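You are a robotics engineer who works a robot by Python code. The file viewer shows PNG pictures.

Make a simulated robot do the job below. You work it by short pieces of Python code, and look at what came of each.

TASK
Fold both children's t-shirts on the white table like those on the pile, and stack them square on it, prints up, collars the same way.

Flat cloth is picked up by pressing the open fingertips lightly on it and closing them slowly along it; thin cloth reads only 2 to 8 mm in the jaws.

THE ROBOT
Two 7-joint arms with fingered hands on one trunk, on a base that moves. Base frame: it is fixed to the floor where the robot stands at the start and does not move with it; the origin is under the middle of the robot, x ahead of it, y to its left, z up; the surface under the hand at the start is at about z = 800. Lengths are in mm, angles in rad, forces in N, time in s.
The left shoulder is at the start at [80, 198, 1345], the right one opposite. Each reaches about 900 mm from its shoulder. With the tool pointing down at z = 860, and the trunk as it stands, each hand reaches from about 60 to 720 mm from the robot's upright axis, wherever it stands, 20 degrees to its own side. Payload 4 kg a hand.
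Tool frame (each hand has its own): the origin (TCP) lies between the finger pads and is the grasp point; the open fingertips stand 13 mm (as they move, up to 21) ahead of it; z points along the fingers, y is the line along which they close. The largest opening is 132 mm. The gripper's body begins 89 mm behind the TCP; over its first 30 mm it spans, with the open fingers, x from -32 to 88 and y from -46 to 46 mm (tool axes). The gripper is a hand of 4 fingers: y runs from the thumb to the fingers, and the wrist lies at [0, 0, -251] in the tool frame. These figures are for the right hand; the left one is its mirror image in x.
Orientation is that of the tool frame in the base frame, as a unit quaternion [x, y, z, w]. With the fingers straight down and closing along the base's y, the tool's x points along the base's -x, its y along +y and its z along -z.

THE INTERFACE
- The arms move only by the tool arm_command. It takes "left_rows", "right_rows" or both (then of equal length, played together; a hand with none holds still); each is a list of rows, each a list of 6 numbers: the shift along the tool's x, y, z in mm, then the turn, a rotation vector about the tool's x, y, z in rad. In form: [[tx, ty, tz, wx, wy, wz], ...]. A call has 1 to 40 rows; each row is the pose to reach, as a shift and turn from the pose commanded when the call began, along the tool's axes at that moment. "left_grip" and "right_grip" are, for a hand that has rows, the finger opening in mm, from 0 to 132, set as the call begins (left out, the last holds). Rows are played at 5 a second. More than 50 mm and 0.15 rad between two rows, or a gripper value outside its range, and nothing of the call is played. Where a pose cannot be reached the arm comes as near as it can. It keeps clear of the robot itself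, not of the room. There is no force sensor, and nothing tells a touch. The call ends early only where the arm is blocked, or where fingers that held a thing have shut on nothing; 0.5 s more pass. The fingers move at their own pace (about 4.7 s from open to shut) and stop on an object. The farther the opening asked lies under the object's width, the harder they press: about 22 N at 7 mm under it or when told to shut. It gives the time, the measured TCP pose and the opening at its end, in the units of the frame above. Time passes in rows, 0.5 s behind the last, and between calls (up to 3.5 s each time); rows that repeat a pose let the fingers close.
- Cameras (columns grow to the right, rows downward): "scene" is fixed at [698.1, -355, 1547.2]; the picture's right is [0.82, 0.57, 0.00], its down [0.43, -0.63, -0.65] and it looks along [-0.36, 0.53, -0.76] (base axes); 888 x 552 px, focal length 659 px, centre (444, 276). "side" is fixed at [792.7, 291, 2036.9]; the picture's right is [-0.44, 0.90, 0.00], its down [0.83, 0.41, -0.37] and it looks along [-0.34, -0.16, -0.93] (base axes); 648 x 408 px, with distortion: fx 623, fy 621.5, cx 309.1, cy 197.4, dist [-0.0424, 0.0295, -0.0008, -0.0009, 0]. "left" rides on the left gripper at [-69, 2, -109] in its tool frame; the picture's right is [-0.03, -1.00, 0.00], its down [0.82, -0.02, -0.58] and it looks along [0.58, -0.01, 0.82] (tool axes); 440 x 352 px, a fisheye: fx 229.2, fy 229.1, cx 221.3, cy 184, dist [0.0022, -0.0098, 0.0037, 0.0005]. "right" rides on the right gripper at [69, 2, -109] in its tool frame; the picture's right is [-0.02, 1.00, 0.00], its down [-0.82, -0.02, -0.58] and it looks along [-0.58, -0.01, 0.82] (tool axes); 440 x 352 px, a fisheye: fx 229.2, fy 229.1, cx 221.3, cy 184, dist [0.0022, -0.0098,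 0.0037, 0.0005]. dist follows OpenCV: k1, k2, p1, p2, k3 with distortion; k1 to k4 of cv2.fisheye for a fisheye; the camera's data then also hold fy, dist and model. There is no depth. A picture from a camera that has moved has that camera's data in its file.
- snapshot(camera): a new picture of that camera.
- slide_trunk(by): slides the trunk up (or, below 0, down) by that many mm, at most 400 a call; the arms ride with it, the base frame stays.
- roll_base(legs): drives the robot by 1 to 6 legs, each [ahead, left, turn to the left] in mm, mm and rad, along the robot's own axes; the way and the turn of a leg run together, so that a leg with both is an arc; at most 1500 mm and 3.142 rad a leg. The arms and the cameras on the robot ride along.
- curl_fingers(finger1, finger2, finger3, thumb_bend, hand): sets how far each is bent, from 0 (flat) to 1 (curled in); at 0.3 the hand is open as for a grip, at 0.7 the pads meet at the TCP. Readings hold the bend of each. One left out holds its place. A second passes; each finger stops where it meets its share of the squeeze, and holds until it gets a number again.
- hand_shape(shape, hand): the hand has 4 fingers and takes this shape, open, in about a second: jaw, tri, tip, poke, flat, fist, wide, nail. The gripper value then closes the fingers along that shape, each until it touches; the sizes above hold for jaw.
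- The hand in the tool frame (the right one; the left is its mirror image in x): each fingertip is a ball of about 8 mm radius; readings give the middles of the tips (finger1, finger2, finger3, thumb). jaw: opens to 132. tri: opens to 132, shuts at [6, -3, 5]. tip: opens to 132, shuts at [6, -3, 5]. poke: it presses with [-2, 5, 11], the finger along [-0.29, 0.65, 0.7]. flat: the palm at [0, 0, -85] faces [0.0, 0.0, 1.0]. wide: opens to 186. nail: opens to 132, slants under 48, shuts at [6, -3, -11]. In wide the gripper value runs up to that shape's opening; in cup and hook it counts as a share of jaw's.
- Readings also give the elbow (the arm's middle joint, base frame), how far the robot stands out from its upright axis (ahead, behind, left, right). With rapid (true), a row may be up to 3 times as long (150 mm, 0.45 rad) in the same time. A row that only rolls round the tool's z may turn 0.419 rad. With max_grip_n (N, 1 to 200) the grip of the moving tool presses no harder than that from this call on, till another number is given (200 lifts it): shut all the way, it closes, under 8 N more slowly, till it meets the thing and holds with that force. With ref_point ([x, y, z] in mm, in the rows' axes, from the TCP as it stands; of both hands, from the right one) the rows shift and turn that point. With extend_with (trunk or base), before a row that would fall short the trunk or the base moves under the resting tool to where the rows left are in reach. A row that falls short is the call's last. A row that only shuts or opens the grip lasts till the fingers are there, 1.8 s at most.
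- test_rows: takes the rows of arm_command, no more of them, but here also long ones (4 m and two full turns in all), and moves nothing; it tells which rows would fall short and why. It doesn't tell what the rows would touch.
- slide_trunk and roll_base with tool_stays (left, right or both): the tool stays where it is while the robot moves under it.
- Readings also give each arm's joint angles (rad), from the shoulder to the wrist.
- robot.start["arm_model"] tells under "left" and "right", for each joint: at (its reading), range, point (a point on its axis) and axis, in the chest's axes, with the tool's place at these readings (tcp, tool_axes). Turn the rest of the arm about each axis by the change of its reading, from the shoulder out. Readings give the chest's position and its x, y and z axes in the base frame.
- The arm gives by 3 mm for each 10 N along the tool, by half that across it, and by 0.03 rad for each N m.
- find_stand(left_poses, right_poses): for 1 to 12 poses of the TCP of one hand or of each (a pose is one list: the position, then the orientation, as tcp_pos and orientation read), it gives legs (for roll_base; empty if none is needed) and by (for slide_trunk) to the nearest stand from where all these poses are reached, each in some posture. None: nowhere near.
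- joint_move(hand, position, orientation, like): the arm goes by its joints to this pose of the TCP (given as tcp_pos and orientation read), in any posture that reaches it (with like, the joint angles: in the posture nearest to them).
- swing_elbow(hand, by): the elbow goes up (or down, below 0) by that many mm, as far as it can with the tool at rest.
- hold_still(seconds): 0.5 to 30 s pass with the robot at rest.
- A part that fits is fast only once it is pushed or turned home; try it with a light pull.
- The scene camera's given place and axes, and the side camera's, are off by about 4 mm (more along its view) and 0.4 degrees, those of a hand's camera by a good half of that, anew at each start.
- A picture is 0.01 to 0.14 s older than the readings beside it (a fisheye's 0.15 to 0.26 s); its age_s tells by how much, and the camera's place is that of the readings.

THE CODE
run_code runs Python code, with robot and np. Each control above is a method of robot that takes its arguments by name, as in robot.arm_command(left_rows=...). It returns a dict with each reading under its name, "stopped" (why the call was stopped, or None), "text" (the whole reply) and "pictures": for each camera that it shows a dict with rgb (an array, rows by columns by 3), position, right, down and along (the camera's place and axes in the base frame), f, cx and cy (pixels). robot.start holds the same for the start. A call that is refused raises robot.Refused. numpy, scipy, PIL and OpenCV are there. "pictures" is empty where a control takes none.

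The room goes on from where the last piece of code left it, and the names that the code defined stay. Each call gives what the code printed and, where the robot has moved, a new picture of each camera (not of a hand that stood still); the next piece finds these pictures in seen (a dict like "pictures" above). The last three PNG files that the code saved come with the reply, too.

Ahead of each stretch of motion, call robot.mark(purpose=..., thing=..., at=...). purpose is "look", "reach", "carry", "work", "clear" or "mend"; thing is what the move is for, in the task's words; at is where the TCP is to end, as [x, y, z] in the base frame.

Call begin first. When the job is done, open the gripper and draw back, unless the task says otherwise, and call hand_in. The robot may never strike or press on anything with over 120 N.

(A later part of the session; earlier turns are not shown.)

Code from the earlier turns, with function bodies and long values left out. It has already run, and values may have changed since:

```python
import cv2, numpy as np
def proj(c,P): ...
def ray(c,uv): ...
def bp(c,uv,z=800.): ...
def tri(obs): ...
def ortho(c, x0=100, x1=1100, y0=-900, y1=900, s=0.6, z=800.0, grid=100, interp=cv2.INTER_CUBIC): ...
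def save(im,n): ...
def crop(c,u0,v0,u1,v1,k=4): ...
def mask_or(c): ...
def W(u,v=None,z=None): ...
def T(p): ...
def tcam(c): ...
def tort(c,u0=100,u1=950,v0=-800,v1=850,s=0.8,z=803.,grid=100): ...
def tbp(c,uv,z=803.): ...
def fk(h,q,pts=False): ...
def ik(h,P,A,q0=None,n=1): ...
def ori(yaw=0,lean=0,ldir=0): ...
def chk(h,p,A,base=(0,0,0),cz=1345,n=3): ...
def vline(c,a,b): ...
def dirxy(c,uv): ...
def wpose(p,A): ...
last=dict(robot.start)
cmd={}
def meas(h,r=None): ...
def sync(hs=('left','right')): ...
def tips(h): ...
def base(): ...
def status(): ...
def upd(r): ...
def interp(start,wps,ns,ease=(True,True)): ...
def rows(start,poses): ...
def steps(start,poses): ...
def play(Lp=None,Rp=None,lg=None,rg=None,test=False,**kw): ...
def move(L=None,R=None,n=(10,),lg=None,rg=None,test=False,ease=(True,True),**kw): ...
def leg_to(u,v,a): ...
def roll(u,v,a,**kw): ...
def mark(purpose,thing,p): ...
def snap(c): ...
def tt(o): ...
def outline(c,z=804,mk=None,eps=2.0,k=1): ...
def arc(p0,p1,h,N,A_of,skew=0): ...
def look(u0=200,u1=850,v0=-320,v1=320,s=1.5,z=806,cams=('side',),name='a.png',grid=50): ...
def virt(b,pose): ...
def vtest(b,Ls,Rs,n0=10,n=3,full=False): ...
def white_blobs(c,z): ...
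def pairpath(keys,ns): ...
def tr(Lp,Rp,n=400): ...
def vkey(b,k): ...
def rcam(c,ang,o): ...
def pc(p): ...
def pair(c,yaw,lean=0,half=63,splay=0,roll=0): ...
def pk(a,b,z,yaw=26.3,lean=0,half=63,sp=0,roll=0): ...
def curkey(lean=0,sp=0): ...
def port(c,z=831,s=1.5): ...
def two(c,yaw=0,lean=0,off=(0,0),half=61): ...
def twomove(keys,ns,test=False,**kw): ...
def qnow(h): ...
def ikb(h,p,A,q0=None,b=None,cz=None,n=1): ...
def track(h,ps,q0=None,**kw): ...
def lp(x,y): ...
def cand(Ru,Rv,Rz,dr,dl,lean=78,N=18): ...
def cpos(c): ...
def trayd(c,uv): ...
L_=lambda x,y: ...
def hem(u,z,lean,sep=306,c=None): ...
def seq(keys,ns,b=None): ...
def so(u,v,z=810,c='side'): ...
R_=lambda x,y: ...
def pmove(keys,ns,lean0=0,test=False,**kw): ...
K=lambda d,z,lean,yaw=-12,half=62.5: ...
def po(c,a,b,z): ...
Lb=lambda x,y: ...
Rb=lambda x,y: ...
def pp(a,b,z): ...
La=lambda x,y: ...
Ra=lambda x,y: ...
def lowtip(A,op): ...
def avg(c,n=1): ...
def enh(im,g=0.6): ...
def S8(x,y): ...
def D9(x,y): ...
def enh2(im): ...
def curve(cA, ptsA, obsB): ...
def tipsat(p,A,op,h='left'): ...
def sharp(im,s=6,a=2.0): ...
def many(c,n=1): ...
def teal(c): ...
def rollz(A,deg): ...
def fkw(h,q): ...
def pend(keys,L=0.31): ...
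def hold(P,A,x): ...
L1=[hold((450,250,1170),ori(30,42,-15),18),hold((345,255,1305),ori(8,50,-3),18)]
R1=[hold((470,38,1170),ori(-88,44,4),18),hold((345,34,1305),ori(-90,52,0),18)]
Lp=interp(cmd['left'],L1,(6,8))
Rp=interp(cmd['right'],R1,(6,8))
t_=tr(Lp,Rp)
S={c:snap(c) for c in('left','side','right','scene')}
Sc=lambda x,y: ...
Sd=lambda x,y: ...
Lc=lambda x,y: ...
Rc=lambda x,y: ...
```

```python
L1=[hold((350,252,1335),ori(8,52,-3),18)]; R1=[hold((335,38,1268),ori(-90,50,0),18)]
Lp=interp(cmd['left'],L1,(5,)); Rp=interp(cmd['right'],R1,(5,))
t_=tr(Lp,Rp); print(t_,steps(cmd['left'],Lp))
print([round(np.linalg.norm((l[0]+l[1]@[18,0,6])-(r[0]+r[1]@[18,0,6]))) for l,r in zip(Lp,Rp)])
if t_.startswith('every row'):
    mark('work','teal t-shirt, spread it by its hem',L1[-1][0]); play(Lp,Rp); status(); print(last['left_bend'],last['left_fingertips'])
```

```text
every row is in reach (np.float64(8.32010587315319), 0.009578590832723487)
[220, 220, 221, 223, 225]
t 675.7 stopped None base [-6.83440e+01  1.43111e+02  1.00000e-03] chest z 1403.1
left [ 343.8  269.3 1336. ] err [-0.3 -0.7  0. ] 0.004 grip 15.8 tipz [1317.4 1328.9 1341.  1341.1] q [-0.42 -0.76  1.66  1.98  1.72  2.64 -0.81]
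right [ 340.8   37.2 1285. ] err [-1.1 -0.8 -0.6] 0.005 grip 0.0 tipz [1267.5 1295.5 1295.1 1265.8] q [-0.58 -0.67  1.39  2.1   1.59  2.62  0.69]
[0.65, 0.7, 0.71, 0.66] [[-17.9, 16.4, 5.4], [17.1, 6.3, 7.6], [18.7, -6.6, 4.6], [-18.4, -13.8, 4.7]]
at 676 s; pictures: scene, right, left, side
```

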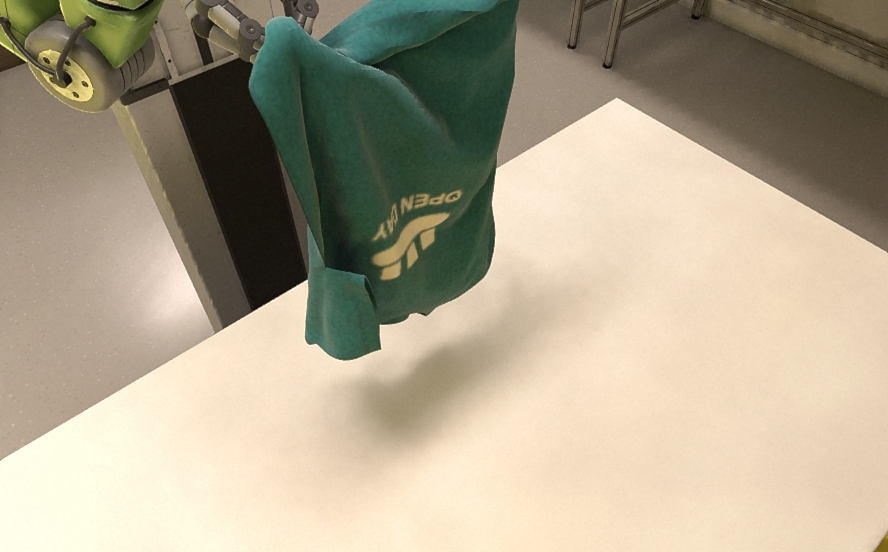

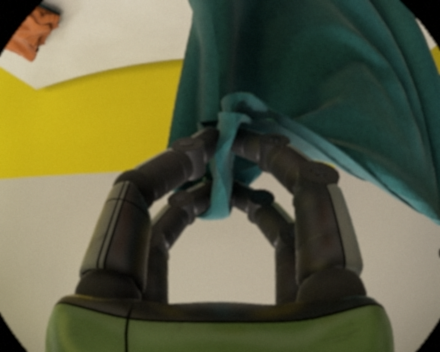

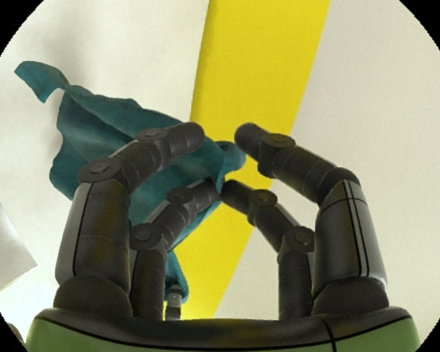

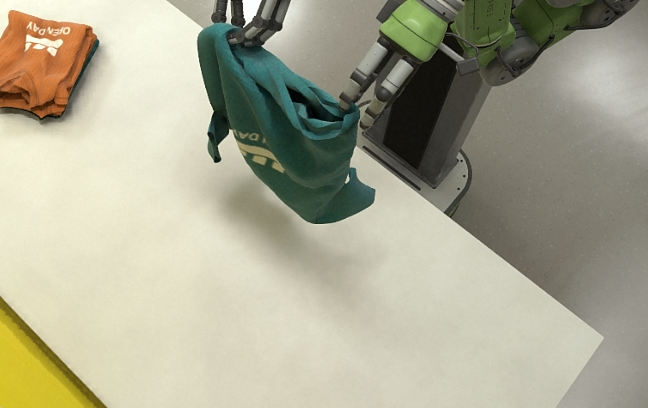

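```python
mark('carry','teal t-shirt, to lay it flat print down',cmd['right'][0]+[-107,-45,0])
roll(-175,98,0); status(); print(last['left_fingertips'])
def two(u,z,c,phi,lean,sep=210,off=65,yl=8):
    d=np.array([np.sin(np.radians(phi)),0,np.cos(np.radians(phi))])*off/2
    return hold(np.array([u,c+sep/2,z])+d,ori(yl,lean+2,-3),18),hold(np.array([u,c-sep/2,z])-d,ori(-90,lean,0),18)
K=[(218,1284,100,13,51),(200,1268,100,13,52),(200,1260,101,13,52),(252,1233,110,15,49),(332,1170,123,19,45),(412,1100,135,24,41),(485,1035,143,30,37),(545,985,146,36,33),(570,966,146,40,31),(572,964,146,40,31)]
ps=[two(*k) for k in K]; Lp=[p[0] for p in ps]; Rp=[p[1] for p in ps]
print(tr(Lp,Rp),steps(cmd['left'],Lp),steps(cmd['right'],Rp))
```

```text
t 677.6 stopped None base [-1.79049e+02  9.44970e+01  4.00000e-03] chest z 1403.3
left [ 232.6  221.8 1337.7] err [0. 0. 0.] 0.0 grip 15.8 tipz [1319.1 1330.6 1342.7 1342.8] q [-0.43 -0.76  1.66  1.98  1.72  2.64 -0.8 ]
right [ 230.6   -9.6 1287. ] err [0. 0. 0.] 0.0 grip 0.0 tipz [1269.5 1297.6 1297.1 1267.7] q [-0.57 -0.67  1.39  2.09  1.59  2.62  0.68]
[[-17.9, 16.4, 5.4], [17.1, 6.3, 7.6], [18.7, -6.6, 4.6], [-18.4, -13.8, 4.7]]
every row is in reach (np.float64(109.42763094874522), 0.06981317007977327) (np.float64(105.61033070525288), 0.06981317007977336)
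at 678 s; pictures: scene, right, left, side
```

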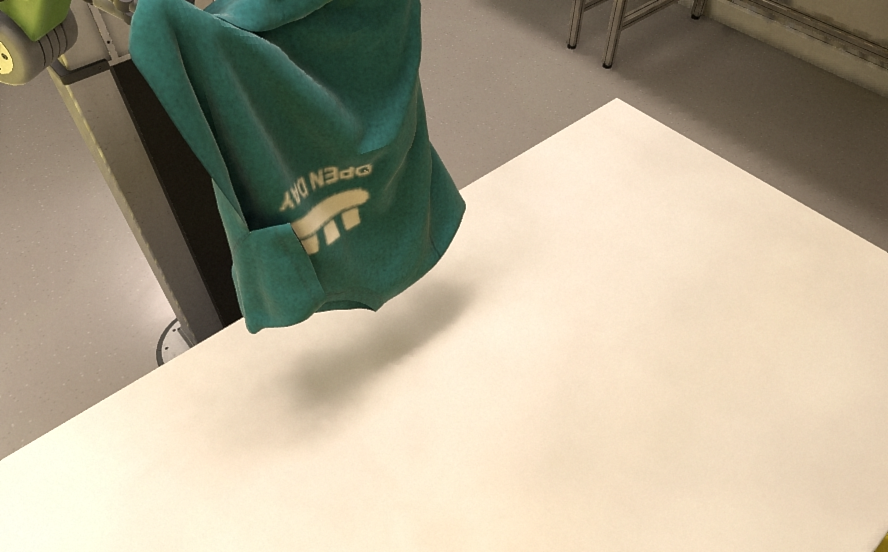

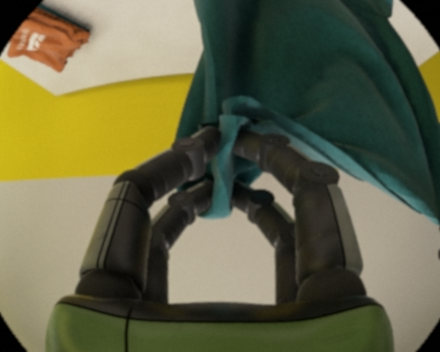

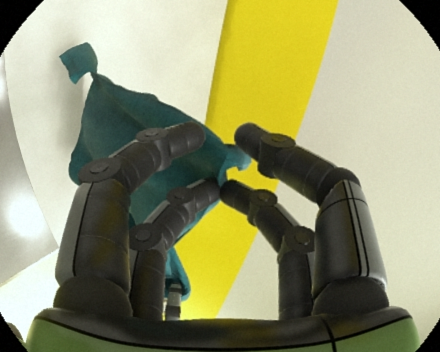

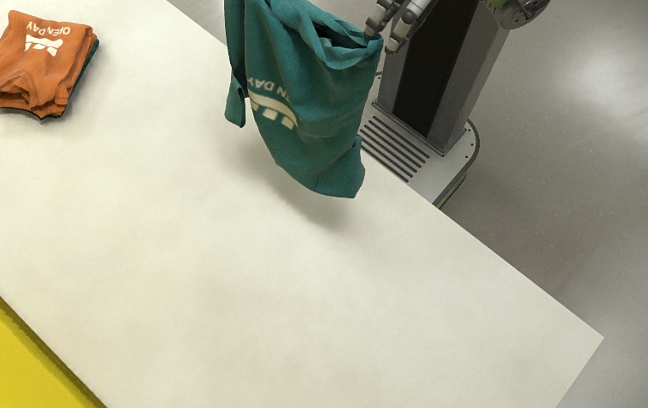

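```python
mark('carry','teal t-shirt, lay it flat print down',Rp[-1][0])
play(Lp,Rp,rapid=True); status(); print(last['left_fingertips'])
save(enh(tort(snap('side'),130,750,-200,480,1.6,806,50)),'a.png')
```

```text
t 680.9 stopped None base [-1.78824e+02  9.71450e+01  6.00000e-03] chest z 1403.2
left [591.3 270.3 990.2] err [ 3.6  1.4 -1.9] 0.002 grip 15.8 tipz [975.  982.2 991.8 991.8] q [-0.04  0.63  0.17  0.98  2.75  1.42 -0.23]
right [567.1  42.  951.5] err [ 3.6  1.  -2. ] 0.006 grip 0.0 tipz [937.3 956.  955.6 935.7] q [-0.26  0.68  0.04  0.96  2.6   1.38  1.47]
[[-17.9, 16.4, 5.4], [17.1, 6.3, 7.6], [18.7, -6.6, 4.6], [-18.4, -13.8, 4.7]]
at 681 s; pictures: scene, right, left, side, a.png
```

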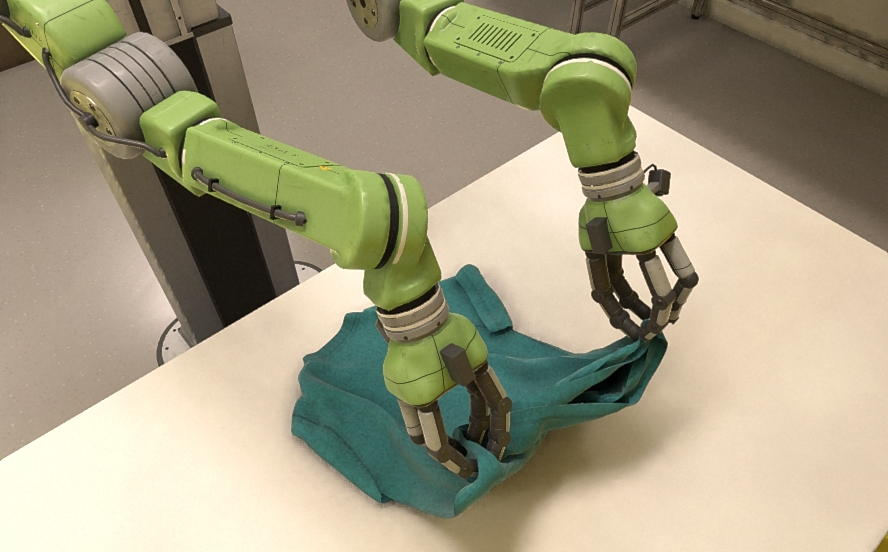

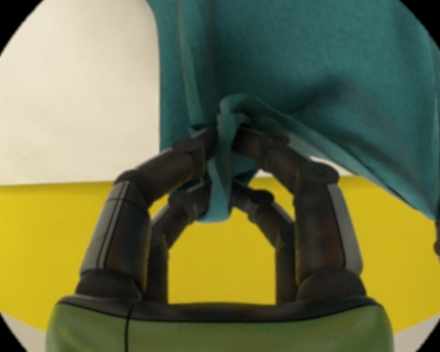

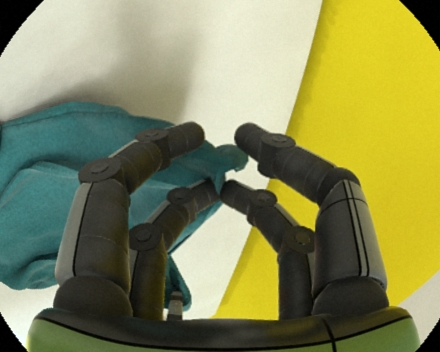

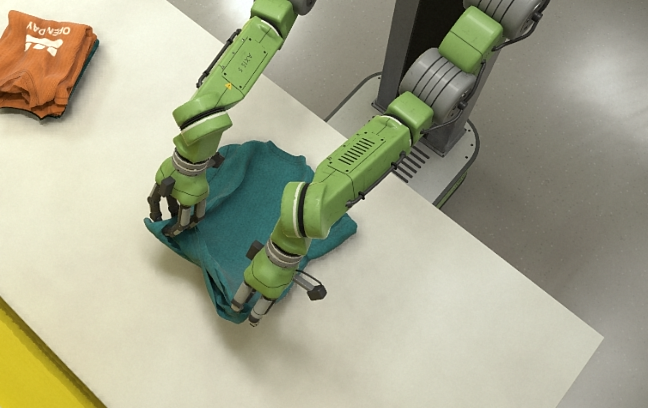

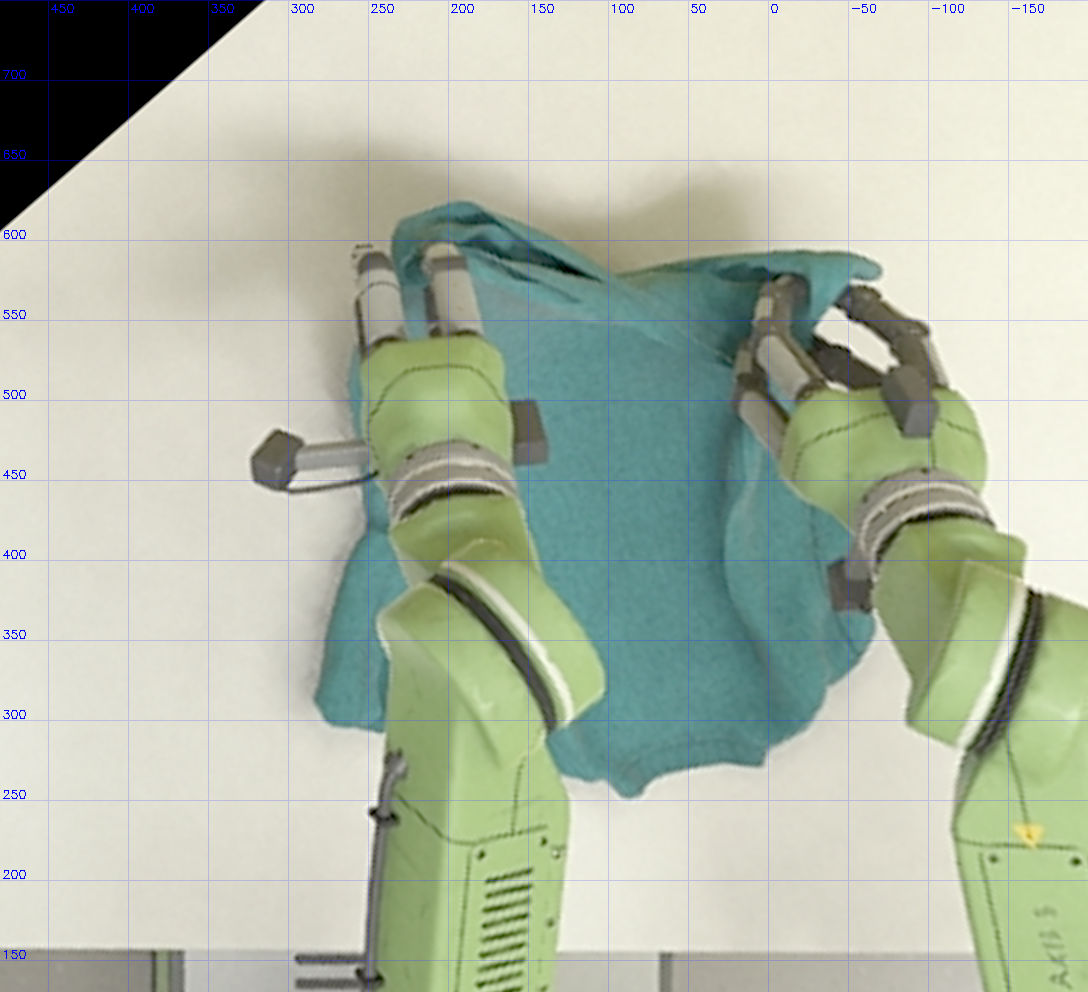

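```python
mark('carry','teal t-shirt, lay it flat print down',(700,15,830))
r=upd(robot.curl_fingers(finger2=0.6,finger3=0.6,hand='right')); print(last['right_bend'],last['right_fingertips'])
roll(90,120,0,tool_stays='both'); status(); print(last['left_fingertips'],last['right_fingertips'])
```

```text
[0.67, 0.6, 0.6, 0.7] [[17.9, 12.2, 5.8], [-18.1, 24.5, 4.9], [-18.7, -24.5, 5.0], [19.2, -5.7, 7.0]]
t 688.2 stopped None base [8.57600e+01 1.21857e+02 1.00000e-03] chest z 1403.2
left [584.6 272.5 990. ] err [0. 0. 0.] 0.0 grip 15.8 tipz [974.8 982.1 991.6 991.5] q [-0.14 -0.34  0.48  1.95  2.52  1.82 -0.3 ]
right [561.2  44.4 951.1] err [0. 0. 0.] 0.0 grip 1.7 tipz [936.9 955.5 956.4 935.3] q [-0.42 -0.27  0.32  1.94  2.36  1.81  1.39]
[[-17.9, 16.4, 5.4], [17.1, 6.3, 7.6], [18.7, -6.6, 4.6], [-18.4, -13.8, 4.7]] [[17.9, 12.2, 5.8], [-17.6, 24.9, 5.3], [-18.7, -24.5, 5.0], [19.2, -5.7, 7.0]]
at 688 s; pictures: scene, right, left, side
```

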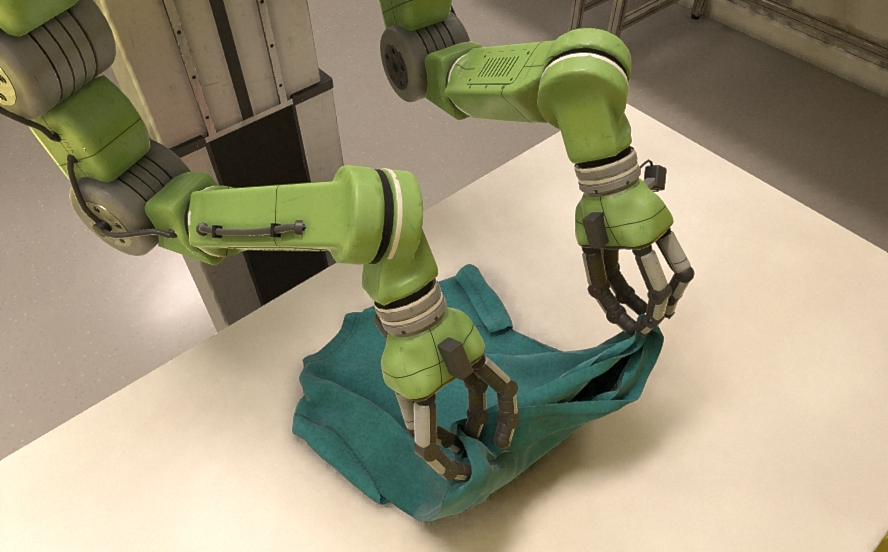

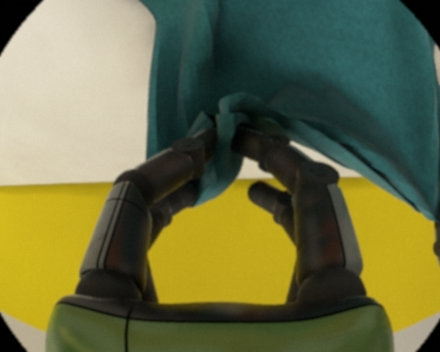

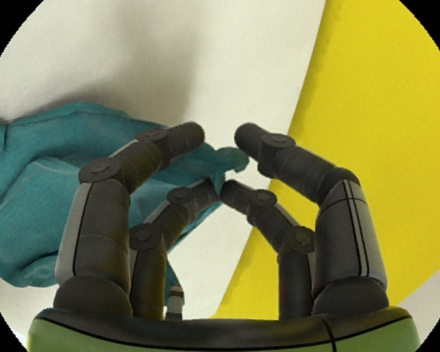

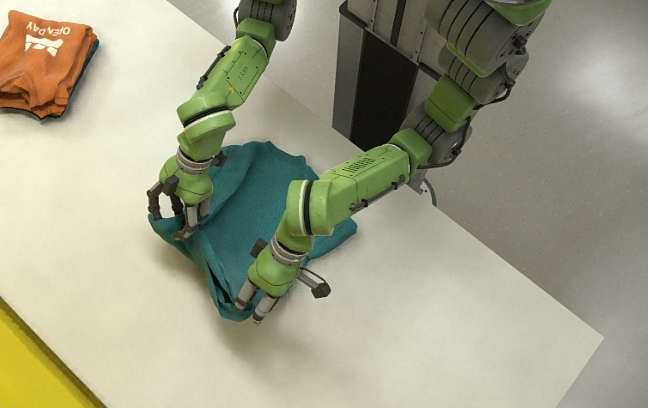

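```python
Lk=[hold((668,246,925),ori(8,25,-3),18),hold((722,239,868),ori(6,17,-3),18),hold((728,230,822),ori(5,13,-3),18)]
Rk=[hold((645,36,902),ori(-90,22,0),18),hold((708,27,860),ori(-90,13,0),18),hold((716,22,826),ori(-90,8,0),18)]
Lp=interp(cmd['left'],Lk,(5,4,4)); Rp=interp(cmd['right'],Rk,(5,4,4))
t_=tr(Lp,Rp); print(t_,[round(np.linalg.norm((l[0]+l[1]@[18,0,6])-(r[0]+r[1]@[18,0,6]))) for l,r in zip(Lp,Rp)])
if t_.startswith('every row'):
    mark('carry','teal t-shirt, lay it flat print down',Rk[-1][0]); play(Lp,Rp); status()
save(enh(tort(snap('side'),200,850,-200,420,1.7,806,50)),'a.png')
```

```text
every row is in reach [219, 217, 215, 213, 213, 212, 213, 213, 213, 212, 210, 209, 208]
t 692.2 stopped None base [8.56630e+01 1.21831e+02 1.00000e-03] chest z 1403.3
left [726.5 248.3 826.7] err [ 1.4  0.3 -0.6] 0.0 grip 15.8 tipz [817.2 818.4 822.9 824.6] q [-0.14  0.5   0.09  0.88  2.69  1.48 -0.21]
right [734.9  23.  834.2] err [ 2.   1.  -0.2] 0.004 grip 1.7 tipz [826.  831.4 831.8 824.6] q [-0.18  0.72 -0.03  0.73  2.67  1.51  1.32]
at 692 s; pictures: scene, right, left, side, a.png
```

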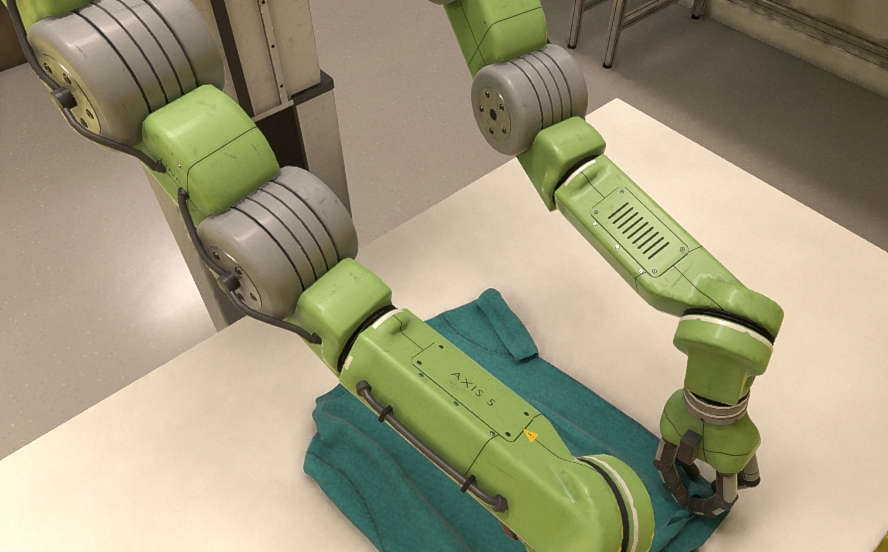

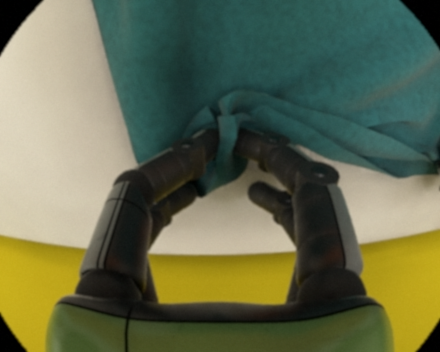

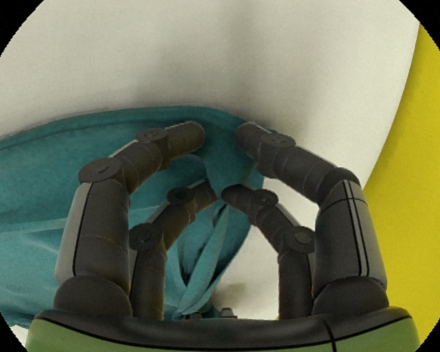

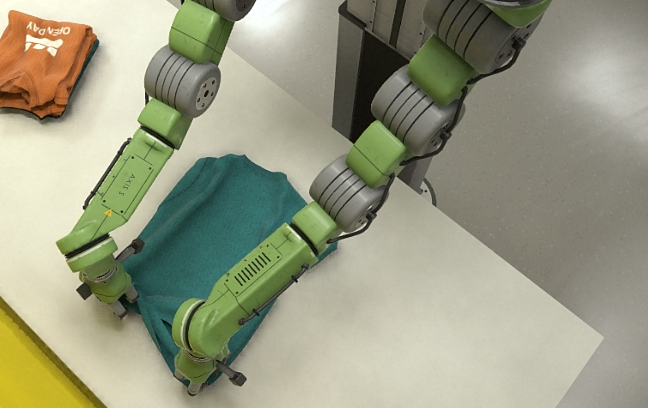

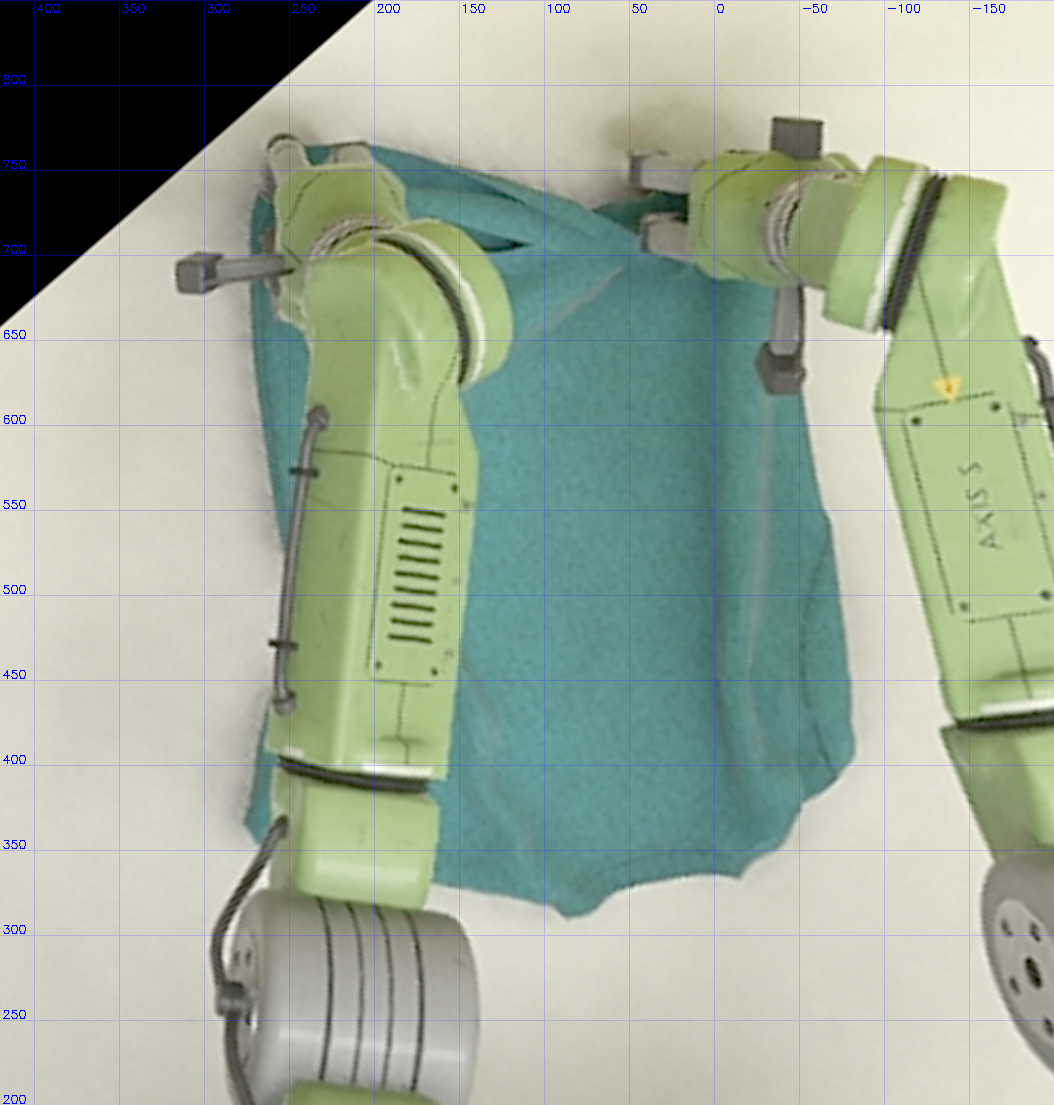

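```python
pl,pr=cmd['left'][0],cmd['right'][0]
Lk=[(pl+[0,0,1],cmd['left'][1]),(pl+[4,3,25],cmd['left'][1]),((715,270,925),ori(3,13,0))]
Rk=[(pr+[2,0,0],cmd['right'][1]),(pr+[24,-8,12],ori(-90,12,0)),((725,-25,930),ori(-70,12,0))]
Lp=interp(cmd['left'],Lk,(5,3,6)); Rp=interp(cmd['right'],Rk,(5,3,6))
t_=tr(Lp,Rp); print(t_)
if t_.startswith('every row'):
    mark('clear','teal t-shirt',Rk[-1][0]); play(Lp,Rp,lg=32,rg=40); status()
```

```text
every row is in reach
t 696.4 stopped None base [8.56630e+01 1.21831e+02 1.00000e-03] chest z 1403.2
left [716.5 270.  924.1] err [ 1.5  0.  -0.9] 0.006 grip 31.7 tipz [913.8 914.4 924.5 923.8] q [-0.1   0.34  0.34  1.12  2.51  1.91 -0.48]
right [726.1 -24.2 929.1] err [ 1.1  0.8 -0.9] 0.004 grip 39.3 tipz [918.7 925.4 929.7 922.1] q [-0.1   0.42  0.26  1.12  2.49  1.94  0.7 ]
at 696 s; pictures: scene, right, left, side
```

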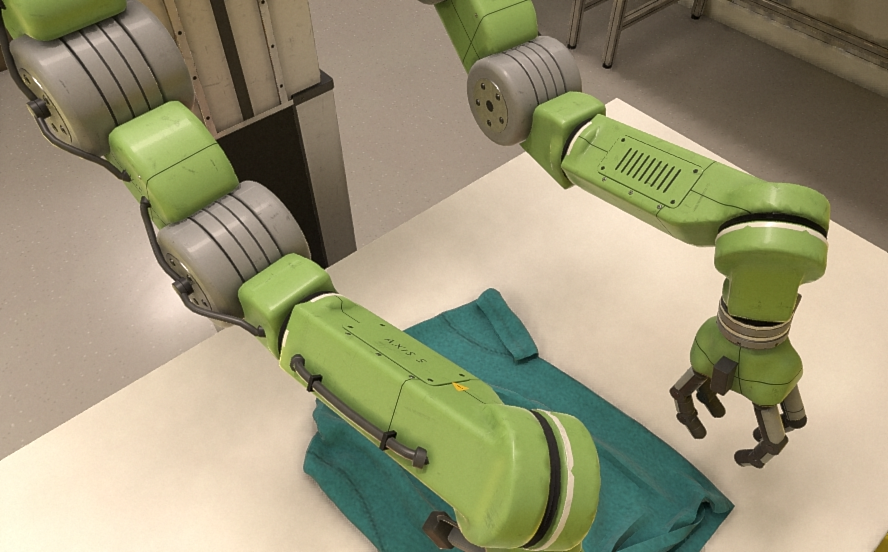

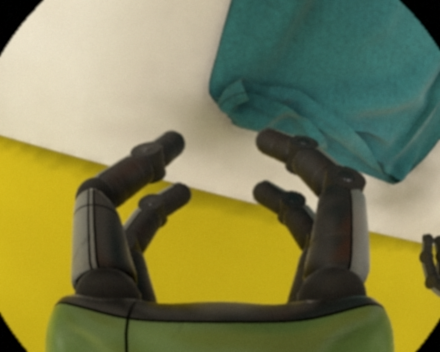

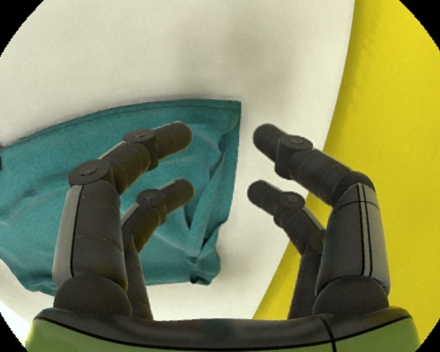

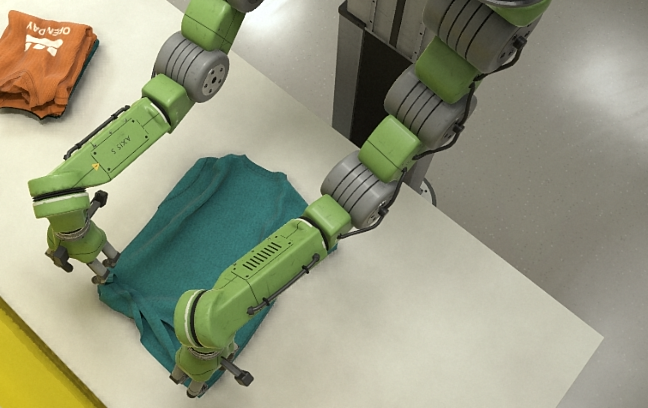

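```python
S={c:snap(c) for c in('left','side','right','scene')}
save(np.vstack([np.hstack([enh(tort(S[c],600,820,-100,330,2,808,20)) for c in cc]) for cc in(('left','right'),('side','scene'))]),'a.png')
save(sharp(enh(np.ascontiguousarray(crop(S['right'],190,10,420,200,6)[::-1,::-1])),6,0.8),'b.png')
save(sharp(enh(np.ascontiguousarray(crop(S['left'],110,80,280,300,6)[::-1,::-1])),6,0.6),'c.png')
```

```text
at 696 s; pictures: a.png, b.png, c.png
```

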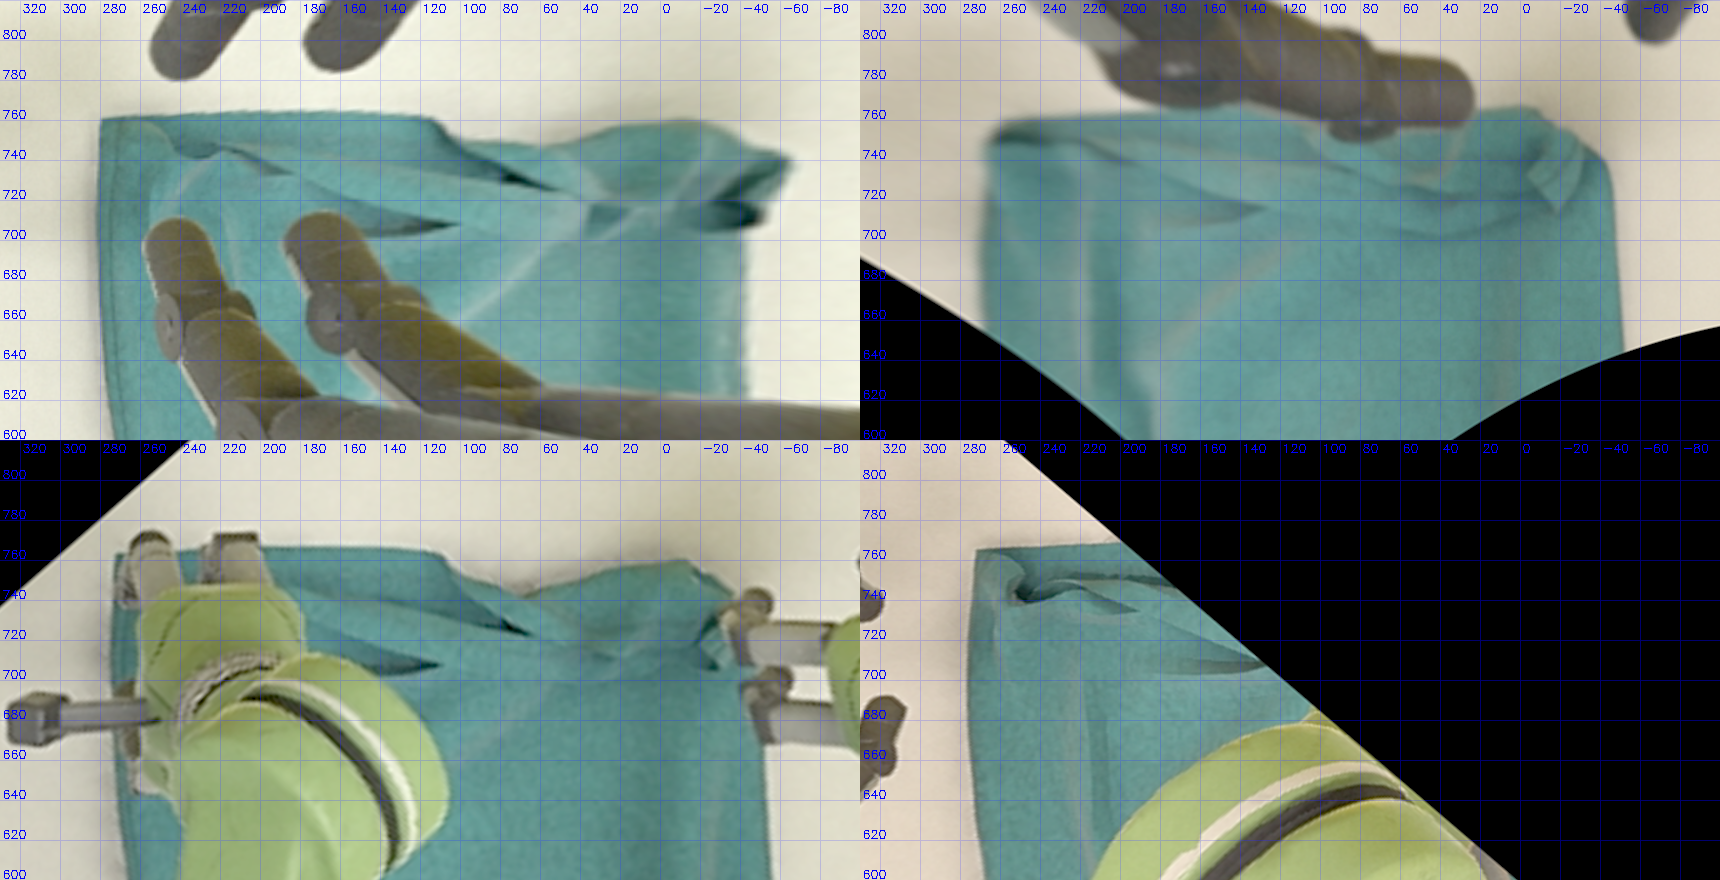

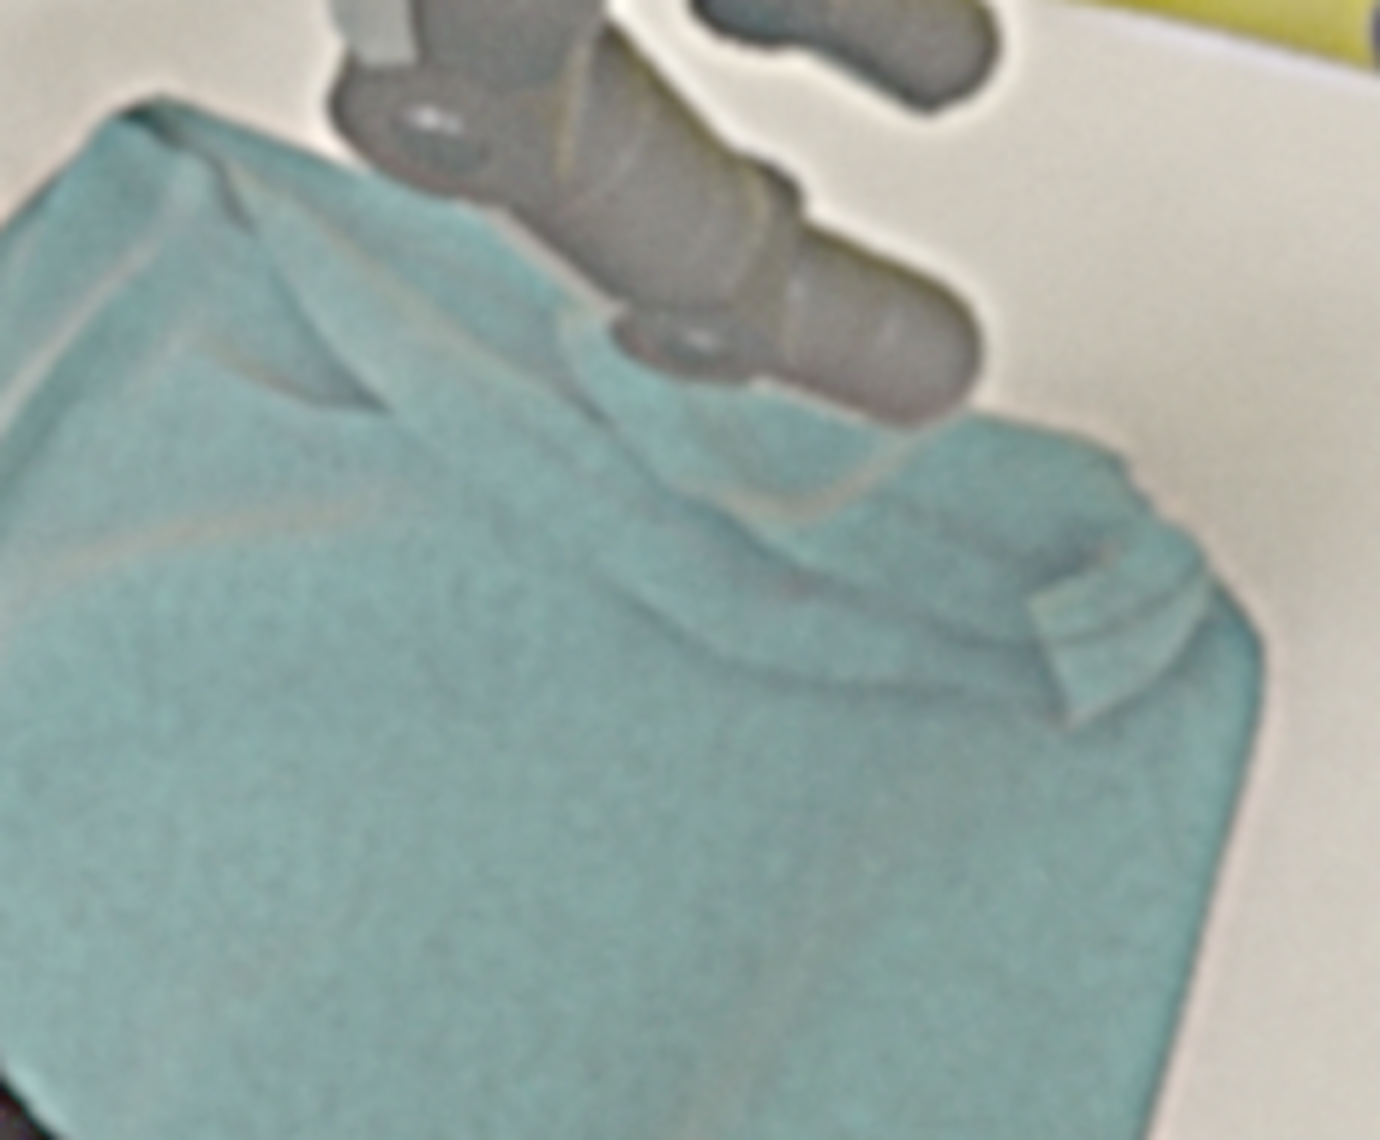

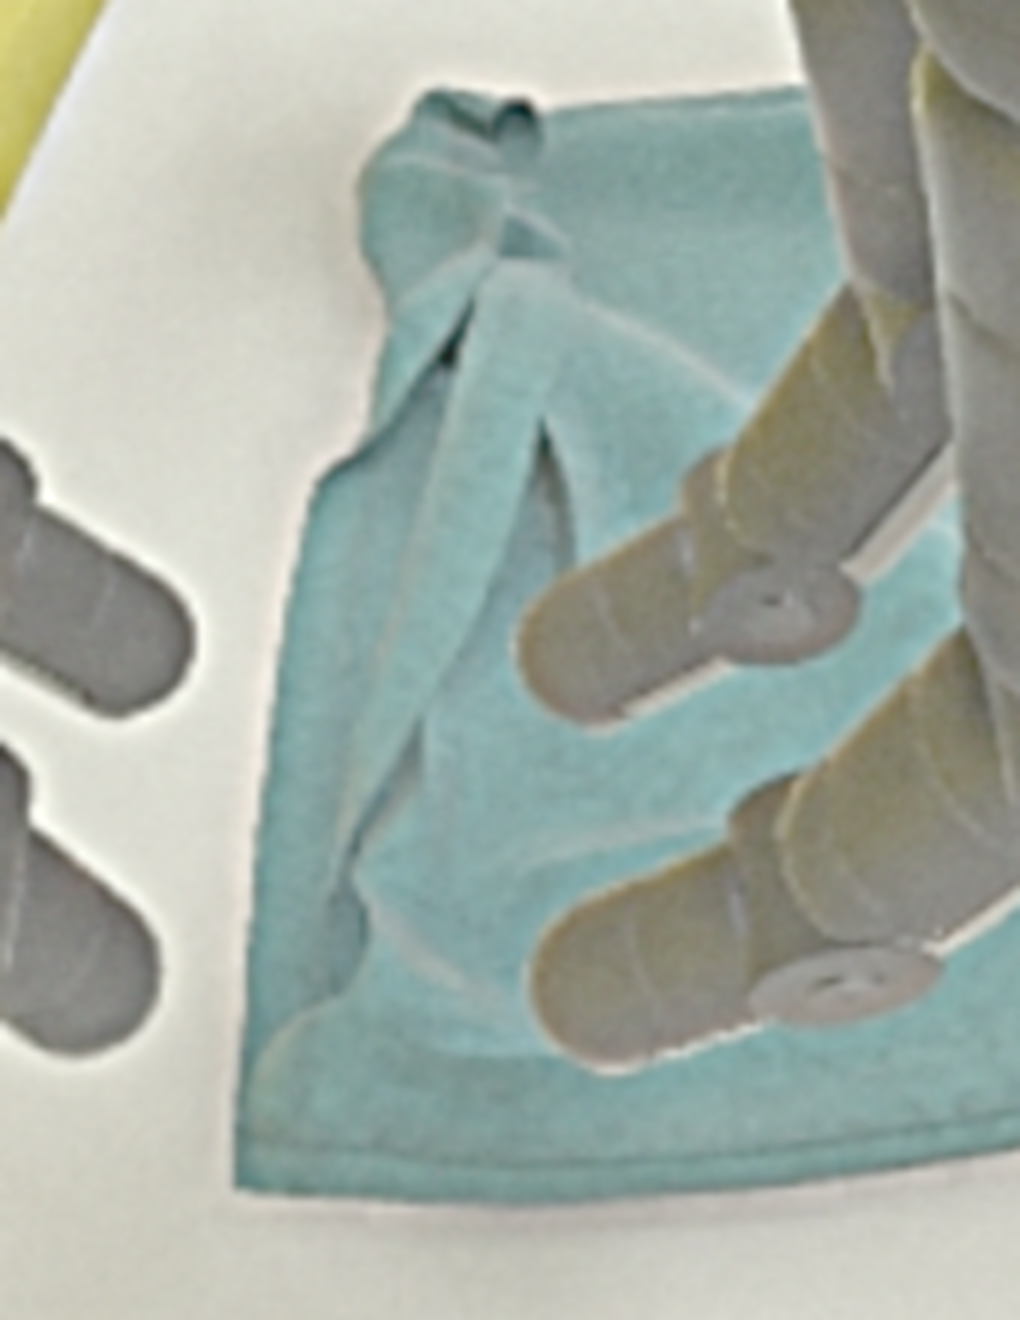

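```python
Rc=lambda x,y:(S['right'],(420-(x+.5)/6-.5,200-(y+.5)/6-.5)); Lc=lambda x,y:(S['left'],(280-(x+.5)/6-.5,300-(y+.5)/6-.5))
im=sharp(enh(crop(S['side'],85,255,165,335,12)),12,0.8).copy()
im2=sharp(enh(np.ascontiguousarray(crop(S['left'],175,245,245,300,14)[::-1,::-1])),14,0.6).copy()
cR=cpos(S['right'])
for k,pt in enumerate([(1075,720),(1030,600),(1205,575),(1120,460),(790,520),(760,670)]):
    d=trayd(*Rc(*pt)); P=[cR+d*(z-cR[2])/d[2] for z in np.arange(800,861,10)]
    for I,f in((im,lambda p:(proj(S['side'],W(p))-[85,255]+.5)*12),(im2,lambda p:([245,300]-proj(S['left'],W(p))-.5)*14)):
        uv=np.array([f(p) for p in P]); cv2.polylines(I,[uv.astype(np.int32)],False,(255,0,0),1)
        for p,q in zip(P,uv): cv2.circle(I,tuple(int(x) for x in q),2,(255,255,0),-1); cv2.putText(I,'%d:%d'%(k,round(p[2]-800)),tuple(int(x) for x in q),0,.4,(0,0,255),1)
    print(k,P[2].round(),P[4].round())
save(im,'a.png'); save(im2,'b.png')
```

```text
0 [711. -20. 820.] [704. -23. 840.]
1 [728.  -6. 820.] [719. -10. 840.]
2 [742. -31. 820.] [732. -32. 840.]
3 [758. -11. 820.] [746. -14. 840.]
4 [726.  36. 820.] [717.  28. 840.]
5 [699.  28. 820.] [693.  21. 840.]
at 696 s; pictures: a.png, b.png
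```

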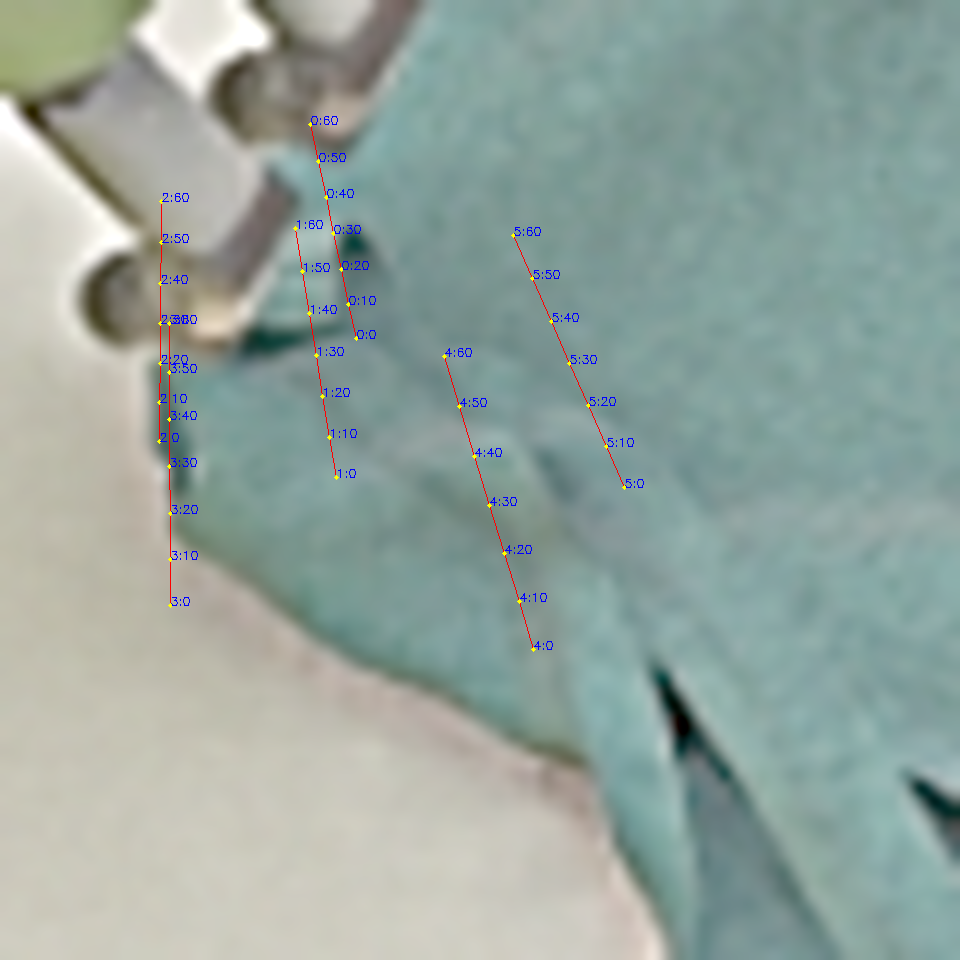

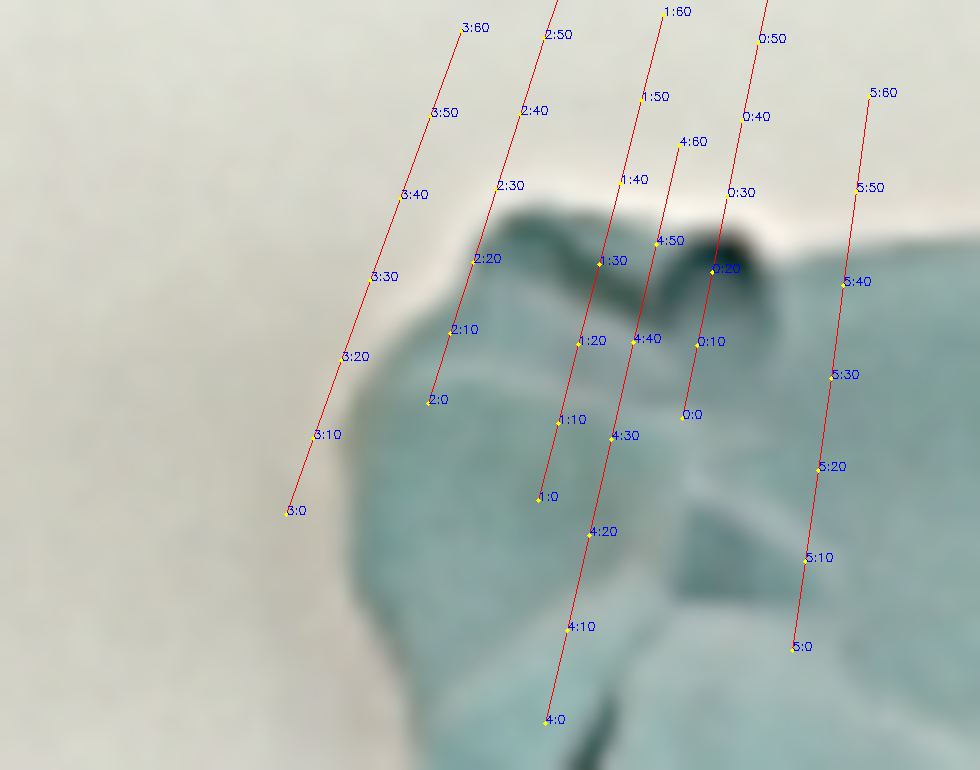

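```python
for cz in(1403,1335,1290,1250):
    out=[]
    for h,p,A in(('left',(735,252,813),ori(0,2,0)),('right',(775,-50,813),ori(0,2,0)),('right',(790,-50,813),ori(0,3,0)),('right',(825,-60,826),ori(-90,20,0))):
        e,q=ikb(h,p,A,cz=cz); out.append((round(e,1),q.round(2)[[1,3,4,5,6]].tolist()))
    print(cz,out)
```

```text
1403 [(np.float64(8.9), [1.02, 0.33, 2.79, 1.27, -0.23]), (np.float64(30.6), [1.03, 0.33, 2.82, 1.19, -0.28]), (np.float64(37.5), [1.04, 0.33, 2.83, 1.14, -0.27]), (np.float64(17.4), [1.0, 0.36, 2.86, 0.89, 1.4])]
1335 [(np.float64(0.0), [0.77, 0.65, 2.6, 1.74, -0.41]), (np.float64(8.8), [1.14, 0.33, 2.74, 1.41, -0.36]), (np.float64(15.4), [1.14, 0.33, 2.75, 1.36, -0.34]), (np.float64(0.0), [0.88, 0.61, 2.78, 1.27, 1.25])]
1290 [(np.float64(0.0), [0.69, 0.76, 2.5, 1.95, -0.52]), (np.float64(0.0), [1.04, 0.46, 2.63, 1.67, -0.46]), (np.float64(4.0), [1.21, 0.33, 2.7, 1.5, -0.39]), (np.float64(0.0), [0.79, 0.77, 2.7, 1.5, 1.16])]
1250 [(np.float64(0.0), [0.65, 0.8, 2.41, 2.11, -0.61]), (np.float64(0.0), [0.92, 0.57, 2.53, 1.9, -0.57]), (np.float64(0.0), [1.06, 0.48, 2.59, 1.78, -0.51]), (np.float64(0.0), [0.76, 0.86, 2.63, 1.66, 1.1])]
at 696 s; pictures: none, as the robot has not moved
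```

```python
A1=ori(-95,22,-5); A2=ori(-98,33,-8)
PL=np.array([630,178,815.5]); AL=ori(10,2,-20)
Lk=[(PL+[10,12,35],AL),(PL,AL),(PL,AL)]
Rk=[hold((672,22,858),A1,18),hold((688,22,817),A1,18),hold((815,-8,815.5),A2,18)]
ns=(6,4,10)
Lp=interp(cmd['left'],Lk,ns); Rp=interp(cmd['right'],Rk,ns)
t_=tr(Lp,Rp); print(t_,steps(cmd['right'],Rp),[round(tipsat(p,A,40)[:,2].min()-8,1) for p,A in Rp])
if t_.startswith('every row'):
    mark('work','teal t-shirt, turn its hem out flat',Rk[-1][0]); play(Lp,Rp); status()
save(enh(tort(snap('side'),560,860,-150,330,2.4,806,20)),'a.png')
```

```text
every row is in reach (np.float64(18.096196555275377), 0.10957420678704759) [np.float64(906.3), np.float64(897.3), np.float64(886.2), np.float64(874.0), np.float64(861.9), np.float64(850.9), np.float64(838.8), np.float64(825.4), np.float64(814.4), np.float64(809.9), np.float64(809.9), np.float64(809.7), np.float64(809.5), np.float64(809.3), np.float64(809.1), np.float64(808.8), np.float64(808.6), np.float64(808.5), np.float64(808.4), np.float64(808.3)]
t 700.9 stopped None base [8.56630e+01 1.21831e+02 1.00000e-03] chest z 1403.3
left [632.6 178.  817.4] err [ 2.6 -0.   1.9] 0.005 grip 31.4 tipz [810.2 811.4 813.1 812.4] q [-0.3   0.35  0.18  1.    2.58  1.8  -0.09]
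right [828.8  -9.3 829.5] err [ 2.   0.4 -0.8] 0.005 grip 39.3 tipz [815.6 835.1 835.  814.4] q [-0.16  0.83 -0.15  0.53  2.68  0.78  1.83]
at 701 s; pictures: scene, right, left, side, a.png
```

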